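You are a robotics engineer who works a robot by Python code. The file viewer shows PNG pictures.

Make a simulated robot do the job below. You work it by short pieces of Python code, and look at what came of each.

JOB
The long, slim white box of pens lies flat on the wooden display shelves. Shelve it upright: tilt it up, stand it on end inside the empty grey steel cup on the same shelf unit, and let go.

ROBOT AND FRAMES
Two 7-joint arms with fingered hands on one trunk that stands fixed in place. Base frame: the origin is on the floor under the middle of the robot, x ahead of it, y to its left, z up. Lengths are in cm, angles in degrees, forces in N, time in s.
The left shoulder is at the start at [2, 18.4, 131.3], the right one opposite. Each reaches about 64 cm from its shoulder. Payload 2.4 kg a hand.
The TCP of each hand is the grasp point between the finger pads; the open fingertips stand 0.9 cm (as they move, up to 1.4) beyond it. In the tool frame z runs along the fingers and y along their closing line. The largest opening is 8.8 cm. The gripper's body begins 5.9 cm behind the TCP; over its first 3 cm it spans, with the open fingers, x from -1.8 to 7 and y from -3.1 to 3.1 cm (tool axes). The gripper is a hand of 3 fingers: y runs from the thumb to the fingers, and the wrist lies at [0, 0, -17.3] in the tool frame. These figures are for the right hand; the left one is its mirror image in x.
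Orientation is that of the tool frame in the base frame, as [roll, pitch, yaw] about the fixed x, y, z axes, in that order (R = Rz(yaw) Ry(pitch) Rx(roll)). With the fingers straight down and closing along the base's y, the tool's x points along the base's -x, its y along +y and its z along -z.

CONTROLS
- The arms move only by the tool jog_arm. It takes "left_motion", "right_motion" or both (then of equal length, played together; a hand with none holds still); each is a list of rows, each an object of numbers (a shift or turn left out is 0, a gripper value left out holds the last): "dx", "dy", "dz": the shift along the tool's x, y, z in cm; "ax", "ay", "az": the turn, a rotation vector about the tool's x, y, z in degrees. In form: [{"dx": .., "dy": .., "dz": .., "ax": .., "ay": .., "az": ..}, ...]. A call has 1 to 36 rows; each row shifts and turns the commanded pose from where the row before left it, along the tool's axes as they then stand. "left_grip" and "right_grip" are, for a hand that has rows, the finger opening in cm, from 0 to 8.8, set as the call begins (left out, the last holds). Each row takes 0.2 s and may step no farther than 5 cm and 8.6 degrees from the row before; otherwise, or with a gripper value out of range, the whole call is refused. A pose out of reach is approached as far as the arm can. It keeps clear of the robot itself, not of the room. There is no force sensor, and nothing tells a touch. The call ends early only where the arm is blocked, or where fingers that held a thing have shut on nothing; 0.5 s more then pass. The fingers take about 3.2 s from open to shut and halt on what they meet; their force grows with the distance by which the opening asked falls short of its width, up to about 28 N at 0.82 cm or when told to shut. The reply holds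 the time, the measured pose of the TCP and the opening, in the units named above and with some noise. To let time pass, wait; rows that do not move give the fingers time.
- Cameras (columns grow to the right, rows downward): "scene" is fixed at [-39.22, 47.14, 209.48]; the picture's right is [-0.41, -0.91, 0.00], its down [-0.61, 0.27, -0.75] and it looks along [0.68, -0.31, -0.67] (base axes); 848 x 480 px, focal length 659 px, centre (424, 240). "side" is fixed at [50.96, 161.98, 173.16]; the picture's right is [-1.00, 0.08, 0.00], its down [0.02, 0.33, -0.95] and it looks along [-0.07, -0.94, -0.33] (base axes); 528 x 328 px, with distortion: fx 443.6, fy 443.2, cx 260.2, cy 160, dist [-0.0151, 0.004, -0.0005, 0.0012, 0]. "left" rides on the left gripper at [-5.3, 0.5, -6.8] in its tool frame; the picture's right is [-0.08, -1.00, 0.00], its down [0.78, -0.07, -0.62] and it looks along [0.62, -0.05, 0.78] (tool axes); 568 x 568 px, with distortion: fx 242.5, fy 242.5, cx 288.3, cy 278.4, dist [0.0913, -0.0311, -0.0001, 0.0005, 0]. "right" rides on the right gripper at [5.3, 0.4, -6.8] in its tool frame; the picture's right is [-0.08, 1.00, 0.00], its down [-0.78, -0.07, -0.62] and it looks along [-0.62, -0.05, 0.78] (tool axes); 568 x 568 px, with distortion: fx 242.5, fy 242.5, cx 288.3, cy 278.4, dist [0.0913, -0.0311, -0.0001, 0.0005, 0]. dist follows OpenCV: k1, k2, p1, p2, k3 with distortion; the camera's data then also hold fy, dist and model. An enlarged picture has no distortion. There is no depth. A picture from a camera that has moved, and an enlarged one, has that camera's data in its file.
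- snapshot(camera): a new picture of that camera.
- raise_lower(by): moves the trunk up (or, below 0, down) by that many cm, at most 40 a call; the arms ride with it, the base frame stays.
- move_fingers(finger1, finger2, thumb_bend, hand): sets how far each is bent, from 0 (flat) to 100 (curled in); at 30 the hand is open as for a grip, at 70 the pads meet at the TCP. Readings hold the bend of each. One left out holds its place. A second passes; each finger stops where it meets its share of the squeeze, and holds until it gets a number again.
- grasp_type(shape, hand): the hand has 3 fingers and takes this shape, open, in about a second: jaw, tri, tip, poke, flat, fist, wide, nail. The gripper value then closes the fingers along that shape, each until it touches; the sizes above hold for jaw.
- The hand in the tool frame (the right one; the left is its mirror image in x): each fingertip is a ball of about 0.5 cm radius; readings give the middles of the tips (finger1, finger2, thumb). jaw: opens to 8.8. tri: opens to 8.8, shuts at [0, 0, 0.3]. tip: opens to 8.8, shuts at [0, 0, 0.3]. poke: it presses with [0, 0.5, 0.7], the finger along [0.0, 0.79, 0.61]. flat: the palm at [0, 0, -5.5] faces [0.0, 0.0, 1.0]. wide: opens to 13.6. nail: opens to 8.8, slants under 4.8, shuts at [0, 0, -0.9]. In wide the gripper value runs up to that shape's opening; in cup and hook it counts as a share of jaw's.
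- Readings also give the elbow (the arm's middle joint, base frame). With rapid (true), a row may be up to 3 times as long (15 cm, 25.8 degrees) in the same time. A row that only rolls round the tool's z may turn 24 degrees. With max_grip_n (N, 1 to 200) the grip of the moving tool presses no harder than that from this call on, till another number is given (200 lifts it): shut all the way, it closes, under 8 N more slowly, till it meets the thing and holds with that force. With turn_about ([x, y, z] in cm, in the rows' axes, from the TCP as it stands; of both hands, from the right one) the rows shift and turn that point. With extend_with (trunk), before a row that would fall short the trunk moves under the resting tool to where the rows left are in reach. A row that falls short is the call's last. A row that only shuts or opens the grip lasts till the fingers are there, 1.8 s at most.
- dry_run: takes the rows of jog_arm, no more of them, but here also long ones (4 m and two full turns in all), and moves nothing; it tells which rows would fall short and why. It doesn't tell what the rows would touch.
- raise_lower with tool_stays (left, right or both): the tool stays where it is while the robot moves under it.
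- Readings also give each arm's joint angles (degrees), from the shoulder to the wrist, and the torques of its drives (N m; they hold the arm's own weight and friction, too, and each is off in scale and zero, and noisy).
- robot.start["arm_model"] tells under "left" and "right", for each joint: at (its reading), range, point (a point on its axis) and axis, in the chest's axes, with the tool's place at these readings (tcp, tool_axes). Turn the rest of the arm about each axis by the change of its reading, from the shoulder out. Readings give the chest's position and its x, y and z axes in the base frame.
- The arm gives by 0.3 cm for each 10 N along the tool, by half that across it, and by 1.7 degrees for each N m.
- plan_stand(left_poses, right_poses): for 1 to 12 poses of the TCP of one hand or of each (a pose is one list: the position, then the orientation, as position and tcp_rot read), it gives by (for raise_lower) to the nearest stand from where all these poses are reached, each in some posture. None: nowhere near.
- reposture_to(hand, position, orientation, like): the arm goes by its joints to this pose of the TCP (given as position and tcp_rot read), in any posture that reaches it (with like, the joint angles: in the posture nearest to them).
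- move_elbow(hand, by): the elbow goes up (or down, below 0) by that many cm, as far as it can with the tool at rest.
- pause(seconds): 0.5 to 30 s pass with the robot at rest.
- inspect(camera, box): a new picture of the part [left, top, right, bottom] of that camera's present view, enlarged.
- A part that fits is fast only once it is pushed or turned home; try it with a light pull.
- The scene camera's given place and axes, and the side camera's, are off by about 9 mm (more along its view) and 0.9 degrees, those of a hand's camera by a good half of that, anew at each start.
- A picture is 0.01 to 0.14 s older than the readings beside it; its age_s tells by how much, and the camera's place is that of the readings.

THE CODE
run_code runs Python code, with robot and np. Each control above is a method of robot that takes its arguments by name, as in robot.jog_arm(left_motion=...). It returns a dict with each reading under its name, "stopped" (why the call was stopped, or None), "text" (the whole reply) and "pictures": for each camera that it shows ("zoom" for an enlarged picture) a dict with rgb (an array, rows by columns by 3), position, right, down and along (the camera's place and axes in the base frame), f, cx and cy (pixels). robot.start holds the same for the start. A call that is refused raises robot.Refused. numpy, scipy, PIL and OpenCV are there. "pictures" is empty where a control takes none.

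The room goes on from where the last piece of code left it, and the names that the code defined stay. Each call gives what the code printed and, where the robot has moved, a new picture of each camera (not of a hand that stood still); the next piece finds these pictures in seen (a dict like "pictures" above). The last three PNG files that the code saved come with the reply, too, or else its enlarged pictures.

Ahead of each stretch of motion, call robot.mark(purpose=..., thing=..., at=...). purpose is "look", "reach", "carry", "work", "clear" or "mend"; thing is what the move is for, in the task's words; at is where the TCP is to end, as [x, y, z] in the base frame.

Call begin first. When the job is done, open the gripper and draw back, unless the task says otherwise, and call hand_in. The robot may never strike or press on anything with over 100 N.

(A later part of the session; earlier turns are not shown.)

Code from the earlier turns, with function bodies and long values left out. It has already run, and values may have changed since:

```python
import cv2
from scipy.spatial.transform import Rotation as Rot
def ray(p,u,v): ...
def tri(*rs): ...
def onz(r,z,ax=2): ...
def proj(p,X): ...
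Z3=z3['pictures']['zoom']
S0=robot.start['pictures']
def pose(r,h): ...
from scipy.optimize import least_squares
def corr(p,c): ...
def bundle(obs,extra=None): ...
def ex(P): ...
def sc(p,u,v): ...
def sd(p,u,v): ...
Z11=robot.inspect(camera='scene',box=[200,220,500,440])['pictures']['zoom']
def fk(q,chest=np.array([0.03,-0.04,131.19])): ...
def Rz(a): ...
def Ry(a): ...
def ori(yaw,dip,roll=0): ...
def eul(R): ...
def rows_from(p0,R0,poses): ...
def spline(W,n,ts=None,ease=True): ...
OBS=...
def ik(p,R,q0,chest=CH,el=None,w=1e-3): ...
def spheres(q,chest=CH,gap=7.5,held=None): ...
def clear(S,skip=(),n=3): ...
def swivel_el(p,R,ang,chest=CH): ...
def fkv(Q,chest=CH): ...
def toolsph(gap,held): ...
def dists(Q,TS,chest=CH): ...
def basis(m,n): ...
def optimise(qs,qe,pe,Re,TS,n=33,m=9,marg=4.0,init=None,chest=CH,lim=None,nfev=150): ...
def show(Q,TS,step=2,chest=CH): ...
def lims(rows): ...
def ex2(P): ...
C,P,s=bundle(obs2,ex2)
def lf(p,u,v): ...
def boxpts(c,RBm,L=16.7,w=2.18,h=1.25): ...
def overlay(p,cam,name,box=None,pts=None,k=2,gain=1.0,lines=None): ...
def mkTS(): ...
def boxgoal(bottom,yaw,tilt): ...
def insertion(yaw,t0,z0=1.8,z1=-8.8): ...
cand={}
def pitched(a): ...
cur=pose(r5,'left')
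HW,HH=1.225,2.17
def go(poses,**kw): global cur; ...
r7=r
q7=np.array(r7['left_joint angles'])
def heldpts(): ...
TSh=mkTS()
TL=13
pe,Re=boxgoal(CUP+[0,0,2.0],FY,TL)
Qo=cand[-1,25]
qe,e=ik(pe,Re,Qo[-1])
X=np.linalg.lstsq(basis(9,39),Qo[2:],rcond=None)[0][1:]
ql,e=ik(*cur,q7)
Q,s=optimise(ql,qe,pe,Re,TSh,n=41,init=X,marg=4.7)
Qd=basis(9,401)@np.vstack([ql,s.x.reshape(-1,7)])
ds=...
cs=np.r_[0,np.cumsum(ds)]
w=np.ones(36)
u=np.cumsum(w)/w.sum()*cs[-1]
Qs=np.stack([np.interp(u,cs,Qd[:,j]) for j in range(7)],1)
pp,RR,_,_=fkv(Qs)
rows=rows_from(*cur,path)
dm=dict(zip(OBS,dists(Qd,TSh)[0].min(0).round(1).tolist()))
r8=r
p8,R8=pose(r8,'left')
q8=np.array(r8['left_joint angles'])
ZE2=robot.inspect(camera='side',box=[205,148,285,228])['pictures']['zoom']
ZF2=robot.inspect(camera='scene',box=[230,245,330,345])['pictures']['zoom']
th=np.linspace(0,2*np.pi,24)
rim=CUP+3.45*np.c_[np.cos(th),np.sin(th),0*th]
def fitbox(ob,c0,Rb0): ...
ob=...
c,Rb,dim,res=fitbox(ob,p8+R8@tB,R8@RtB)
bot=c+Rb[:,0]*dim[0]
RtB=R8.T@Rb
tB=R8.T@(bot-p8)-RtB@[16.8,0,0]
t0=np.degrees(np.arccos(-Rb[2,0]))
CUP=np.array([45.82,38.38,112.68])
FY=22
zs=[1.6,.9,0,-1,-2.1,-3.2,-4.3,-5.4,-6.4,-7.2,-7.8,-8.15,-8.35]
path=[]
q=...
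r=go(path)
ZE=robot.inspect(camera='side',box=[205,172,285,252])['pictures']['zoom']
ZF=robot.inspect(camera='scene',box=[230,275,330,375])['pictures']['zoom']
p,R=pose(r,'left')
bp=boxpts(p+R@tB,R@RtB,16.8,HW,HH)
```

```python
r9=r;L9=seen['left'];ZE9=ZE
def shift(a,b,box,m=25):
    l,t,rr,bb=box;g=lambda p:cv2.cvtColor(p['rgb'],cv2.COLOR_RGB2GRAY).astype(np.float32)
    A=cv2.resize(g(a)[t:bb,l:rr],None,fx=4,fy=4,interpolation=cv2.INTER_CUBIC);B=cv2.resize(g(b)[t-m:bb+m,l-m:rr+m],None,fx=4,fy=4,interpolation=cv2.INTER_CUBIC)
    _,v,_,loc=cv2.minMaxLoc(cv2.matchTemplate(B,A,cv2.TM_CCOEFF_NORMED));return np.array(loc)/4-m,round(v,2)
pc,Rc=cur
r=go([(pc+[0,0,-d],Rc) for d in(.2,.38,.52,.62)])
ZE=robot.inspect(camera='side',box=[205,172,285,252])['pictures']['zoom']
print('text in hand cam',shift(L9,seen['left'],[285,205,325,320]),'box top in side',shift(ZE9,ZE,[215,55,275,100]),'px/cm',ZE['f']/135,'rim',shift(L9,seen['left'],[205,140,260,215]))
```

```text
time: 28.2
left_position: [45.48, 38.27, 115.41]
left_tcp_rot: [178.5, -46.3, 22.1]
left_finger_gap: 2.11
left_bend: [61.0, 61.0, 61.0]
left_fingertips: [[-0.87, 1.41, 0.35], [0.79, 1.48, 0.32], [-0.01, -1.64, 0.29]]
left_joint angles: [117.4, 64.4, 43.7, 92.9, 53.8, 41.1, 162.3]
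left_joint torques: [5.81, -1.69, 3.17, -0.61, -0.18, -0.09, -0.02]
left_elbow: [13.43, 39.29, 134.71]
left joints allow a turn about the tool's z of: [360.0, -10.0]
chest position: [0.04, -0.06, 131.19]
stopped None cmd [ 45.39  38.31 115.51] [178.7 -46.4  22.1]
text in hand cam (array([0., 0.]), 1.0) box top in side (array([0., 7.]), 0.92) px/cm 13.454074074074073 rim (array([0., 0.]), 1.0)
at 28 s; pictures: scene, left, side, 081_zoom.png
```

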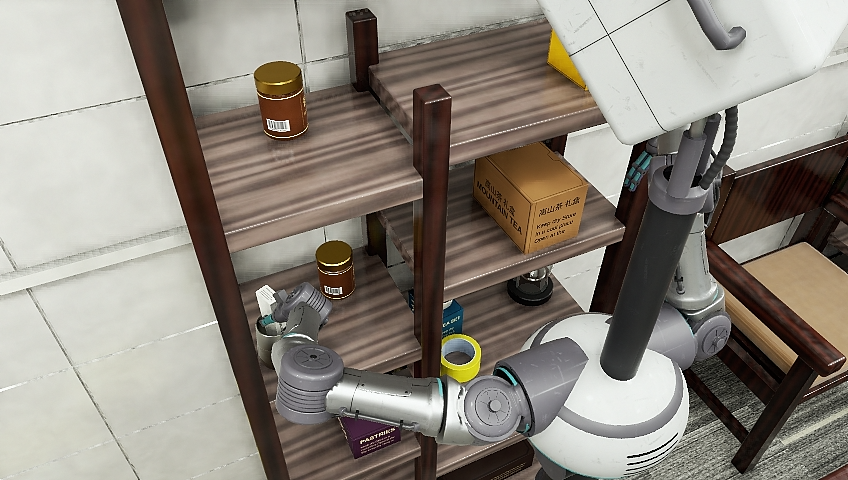

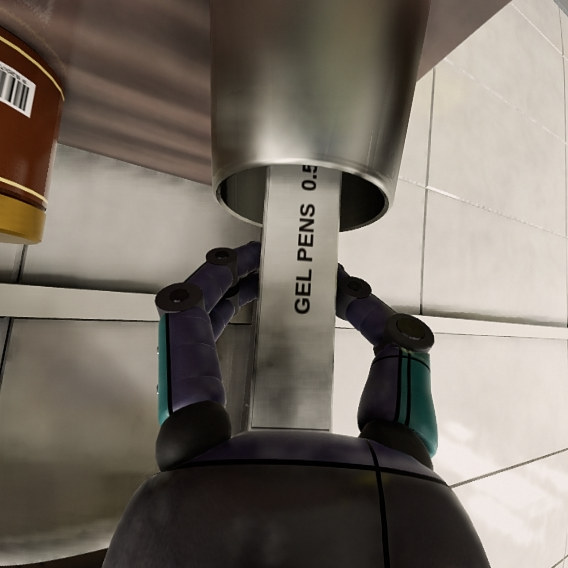

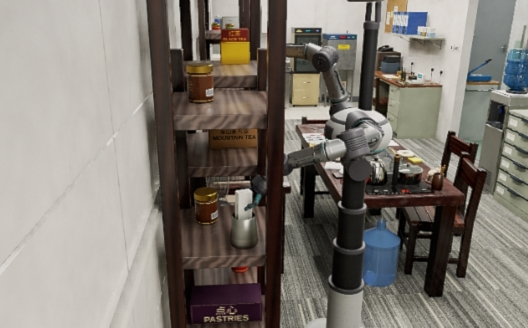

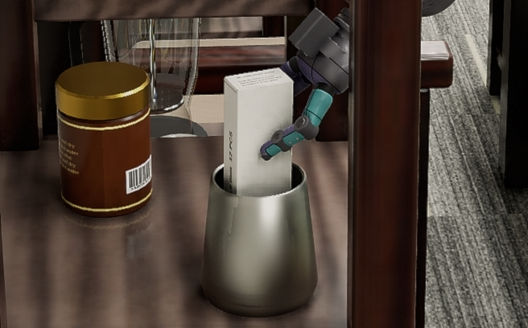

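```python
L10=seen['left'];ZE10=ZE
print('before',shift(L9,L10,[285,205,325,320]))
pc,Rc=cur
r=go([(pc+[0,0,-d],Rc) for d in(.16,.3)])
ZE=robot.inspect(camera='side',box=[205,172,285,252])['pictures']['zoom']
L11=robot.snapshot(camera='left')['pictures']['left']
print('text in hand cam',shift(L10,L11,[285,205,325,320]),'box top in side',shift(ZE10,ZE,[222,68,275,100]))
```

```text
before (array([ 0.25, -0.25]), 0.99)
time: 29.1
left_position: [45.62, 38.31, 115.3]
left_tcp_rot: [178.6, -46.4, 22.1]
left_finger_gap: 2.12
left_bend: [61.0, 61.0, 61.0]
left_fingertips: [[-0.87, 1.41, 0.35], [0.79, 1.48, 0.32], [-0.01, -1.64, 0.29]]
left_joint angles: [117.1, 64.5, 43.7, 92.8, 53.5, 40.8, 162.6]
left_joint torques: [3.55, -2.2, 1.78, -0.56, 0.13, 0.12, 0.02]
left_elbow: [13.43, 39.29, 134.71]
left joints allow a turn about the tool's z of: [360.0, -10.0]
chest position: [0.02, -0.08, 131.19]
stopped None cmd [ 45.39  38.31 115.21] [178.7 -46.4  22.1]
text in hand cam (array([0.  , 1.25]), 1.0) box top in side (array([0.5 , 1.75]), 0.99)
at 29 s; pictures: scene, side, 085_zoom.png
```

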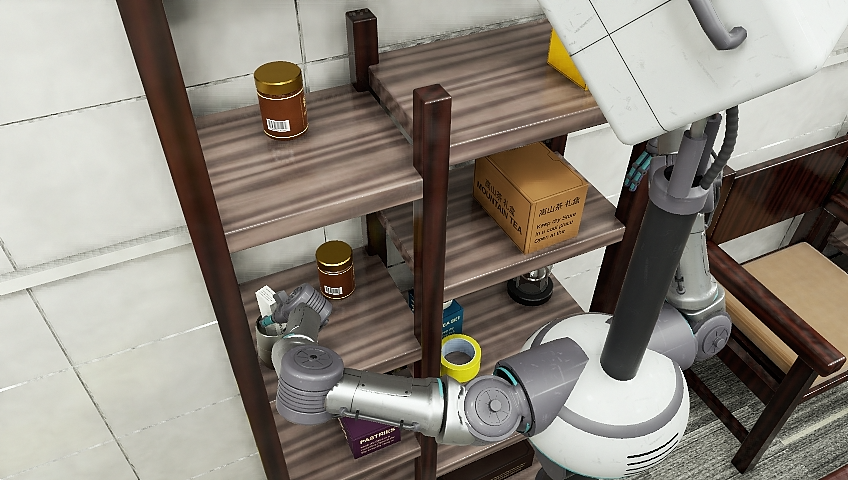

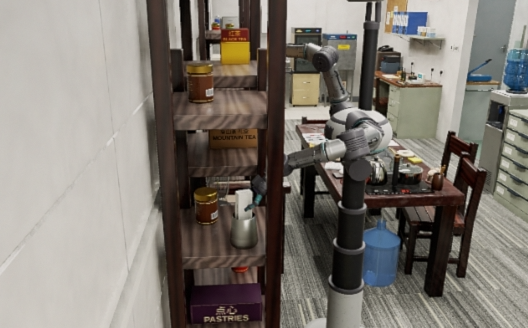

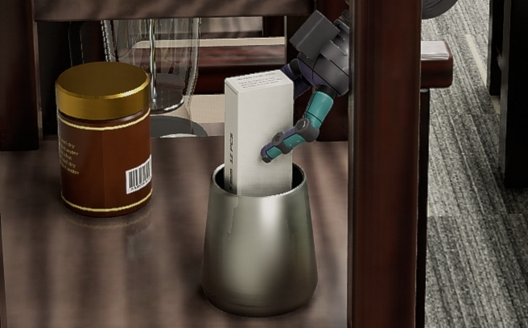

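```python
pc,Rc=cur;back=-Rz(FY)[:,0]
offs=[(.4,.3),(1.3,1.0),(2.7,2.0),(4.5,3.1),(6.7,4.2),(9,5.1),(11.2,5.8),(13,6.3),(14.2,6.6),(14.7,6.7)]
path=[(pc+back*a+[0,0,b],Rc) for a,b in offs]
q=np.array(r['left_joint angles']);mn=[]
for p,R in [cur]+path:
    q,e=ik(p,R,q);mn.append(clear(spheres(q,gap=5.2),(),2))
print(mn[::2],q.round(0))
t=robot.dry_run(left_motion=rows_from(*cur,path))['text'];print(t)
if t.startswith('every'):
    robot.mark(purpose='clear',thing='white box of pens',at=[float(v) for v in path[-1][0]])
    r=go([cur],left_grip=5.2)
    if r['left_finger_gap']>4.3:r=go(path)
    ZE=robot.inspect(camera='side',box=[205,172,285,252])['pictures']['zoom']
    ZF=robot.inspect(camera='scene',box=[230,275,330,375])['pictures']['zoom']
```

```text
[[(1.2, 'tip', 'cup'), (3.1, 'fing', 'leftpost')], [(2.2, 'tip', 'cup'), (2.8, 'fing', 'leftpost')], [(3.3, 'tip', 'leftpost'), (4.3, 'tip', 'cup')], [(5.0, 'tip', 'leftpost'), (7.5, 'tip', 'cup')], [(7.1, 'tip', 'leftpost'), (10.9, 'tip', 'cup')], [(8.4, 'tip', 'leftpost'), (12.5, 'tip', 'cup')]] [138.  95.  52. 140.  53.  80. 158.]
every row is in reach
left fingertips at the last pose, as now bent (base frame): [[32.1, 31.3, 121.2], [33.1, 31.8, 122.3], [31.5, 34.4, 121.7]]
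time: 30.6
left_position: [45.4, 38.4, 115.18]
left_tcp_rot: [178.6, -46.4, 22.1]
left_finger_gap: 5.04
left_bend: [47.0, 46.0, 47.0]
left_fingertips: [[-0.82, 3.08, 0.3], [0.84, 3.03, 0.35], [0.0, -3.06, 0.27]]
left_joint angles: [116.8, 64.3, 43.6, 92.6, 53.3, 40.6, 162.8]
left_joint torques: [5.83, -1.96, 2.97, -0.58, -0.09, -0.04, -0.03]
left_elbow: [13.57, 39.38, 134.85]
left joints allow a turn about the tool's z of: [360.0, -10.0]
chest position: [0.03, -0.06, 131.19]
stopped None cmd [ 45.39  38.31 115.21] [178.7 -46.4  22.1]
time: 33.1
left_position: [31.86, 32.81, 121.92]
left_tcp_rot: [178.6, -46.4, 22.1]
left_finger_gap: 5.07
left_bend: [47.0, 46.0, 47.0]
left_fingertips: [[-0.82, 3.08, 0.3], [0.84, 3.03, 0.35], [0.02, -3.21, 0.3]]
left_joint angles: [140.5, 95.3, 50.0, 139.7, 52.9, 80.4, 157.8]
left_joint torques: [1.84, -3.86, 2.36, -0.4, -0.25, -0.14, -0.05]
left_elbow: [3.38, 42.56, 130.02]
left joints allow a turn about the tool's z of: [330.0, -10.0]
chest position: [0.02, -0.06, 131.19]
stopped None cmd [ 31.77  32.8  121.91] [178.7 -46.4  22.1]
at 33 s; pictures: scene, left, side, 093_zoom.png, 094_zoom.png
```

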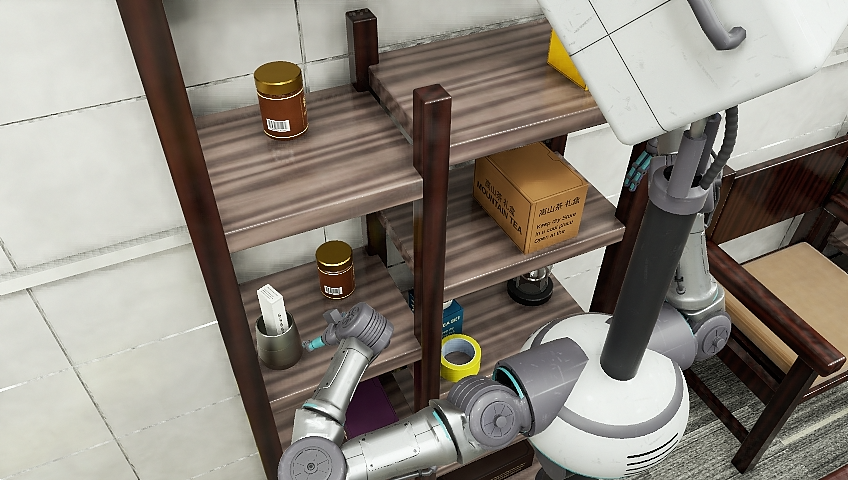

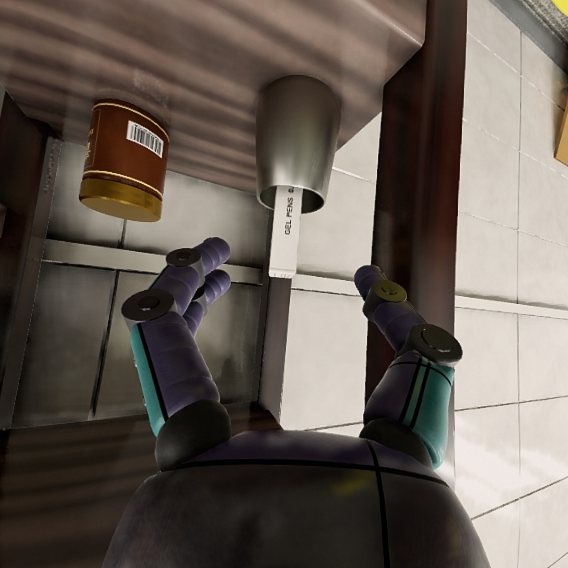

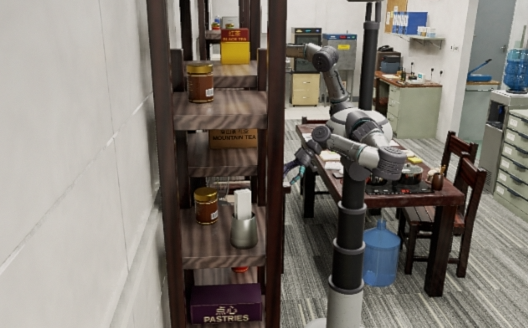

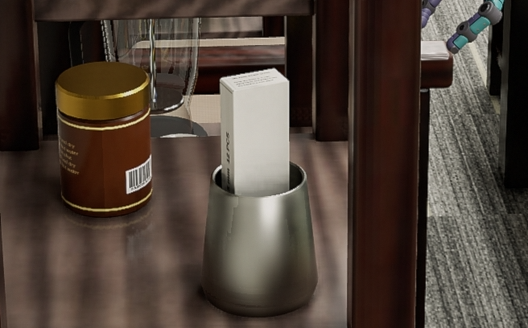

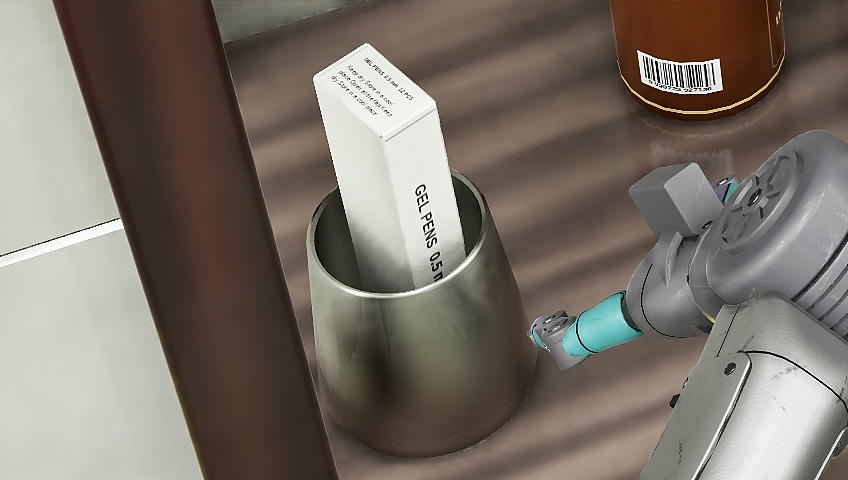

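```python
robot.pause(seconds=1.0)
ZEb=robot.inspect(camera='side',box=[205,172,285,252])['pictures']['zoom']
ZFb=robot.inspect(camera='scene',box=[230,275,330,375])['pictures']['zoom']
print(shift(ZE,ZEb,[215,62,290,110]),shift(ZF,ZFb,[310,40,440,150]))
top=np.mean([tri(sc(ZF,*a),sd(ZE,*b))[0] for a,b in[((313,76),(233,89)),((366,42),(219,77)),((436,100),(275,67)),((383,137),(289,79))]],0)
print(top,np.degrees(np.arctan2(np.linalg.norm(top[:2]-[45.9,38.35]),16.9)))
Sn=robot.snapshot(camera='scene')['pictures']['scene']
for n,b in dict(carton=[530,190,585,250],jar=[318,242,352,292],cup=[258,338,298,368]).items():print(n,shift(S0['scene'],Sn,b,8))
```

```text
(array([0., 0.]), 1.0) (array([0., 0.]), 1.0)
[ 46.0525  38.015  120.5625] 1.2476905021536269
carton (array([0., 0.]), 0.99)
jar (array([0., 0.]), 0.99)
cup (array([0., 0.]), 0.99)
at 34 s; pictures: scene, side, 097_zoom.png, 098_zoom.png
```

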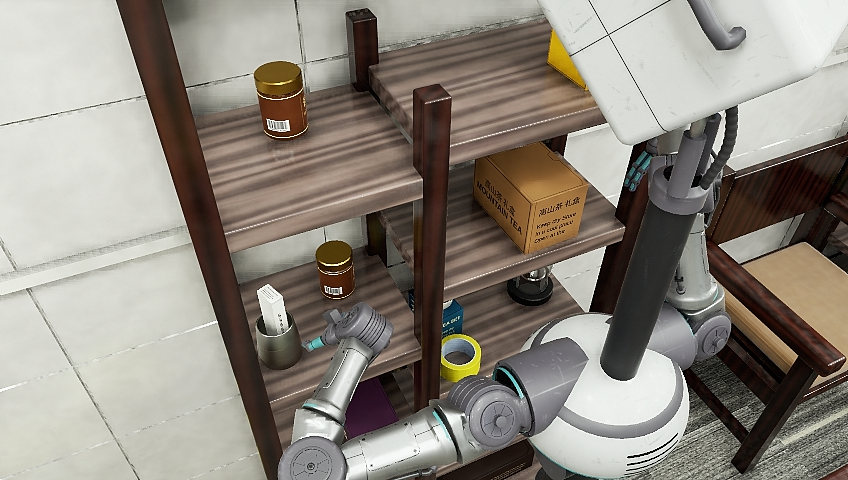

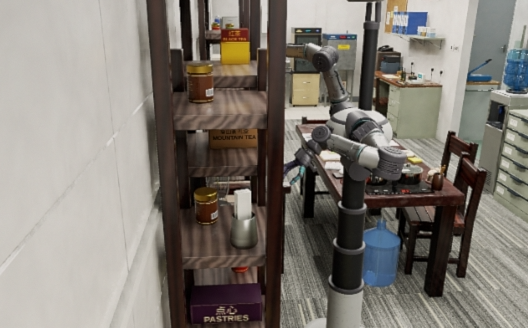

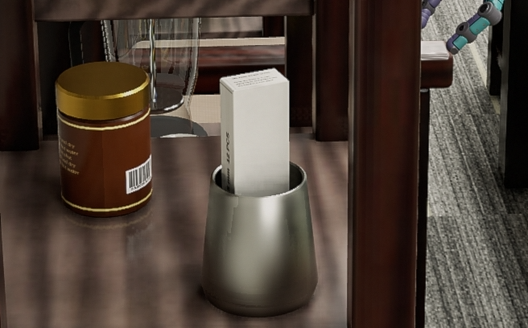

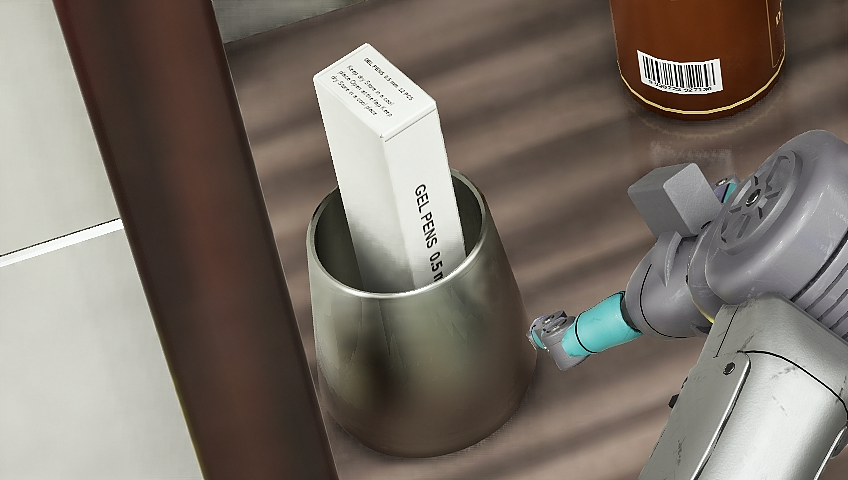

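Request:
hand_in()

```text
Handed in.
```

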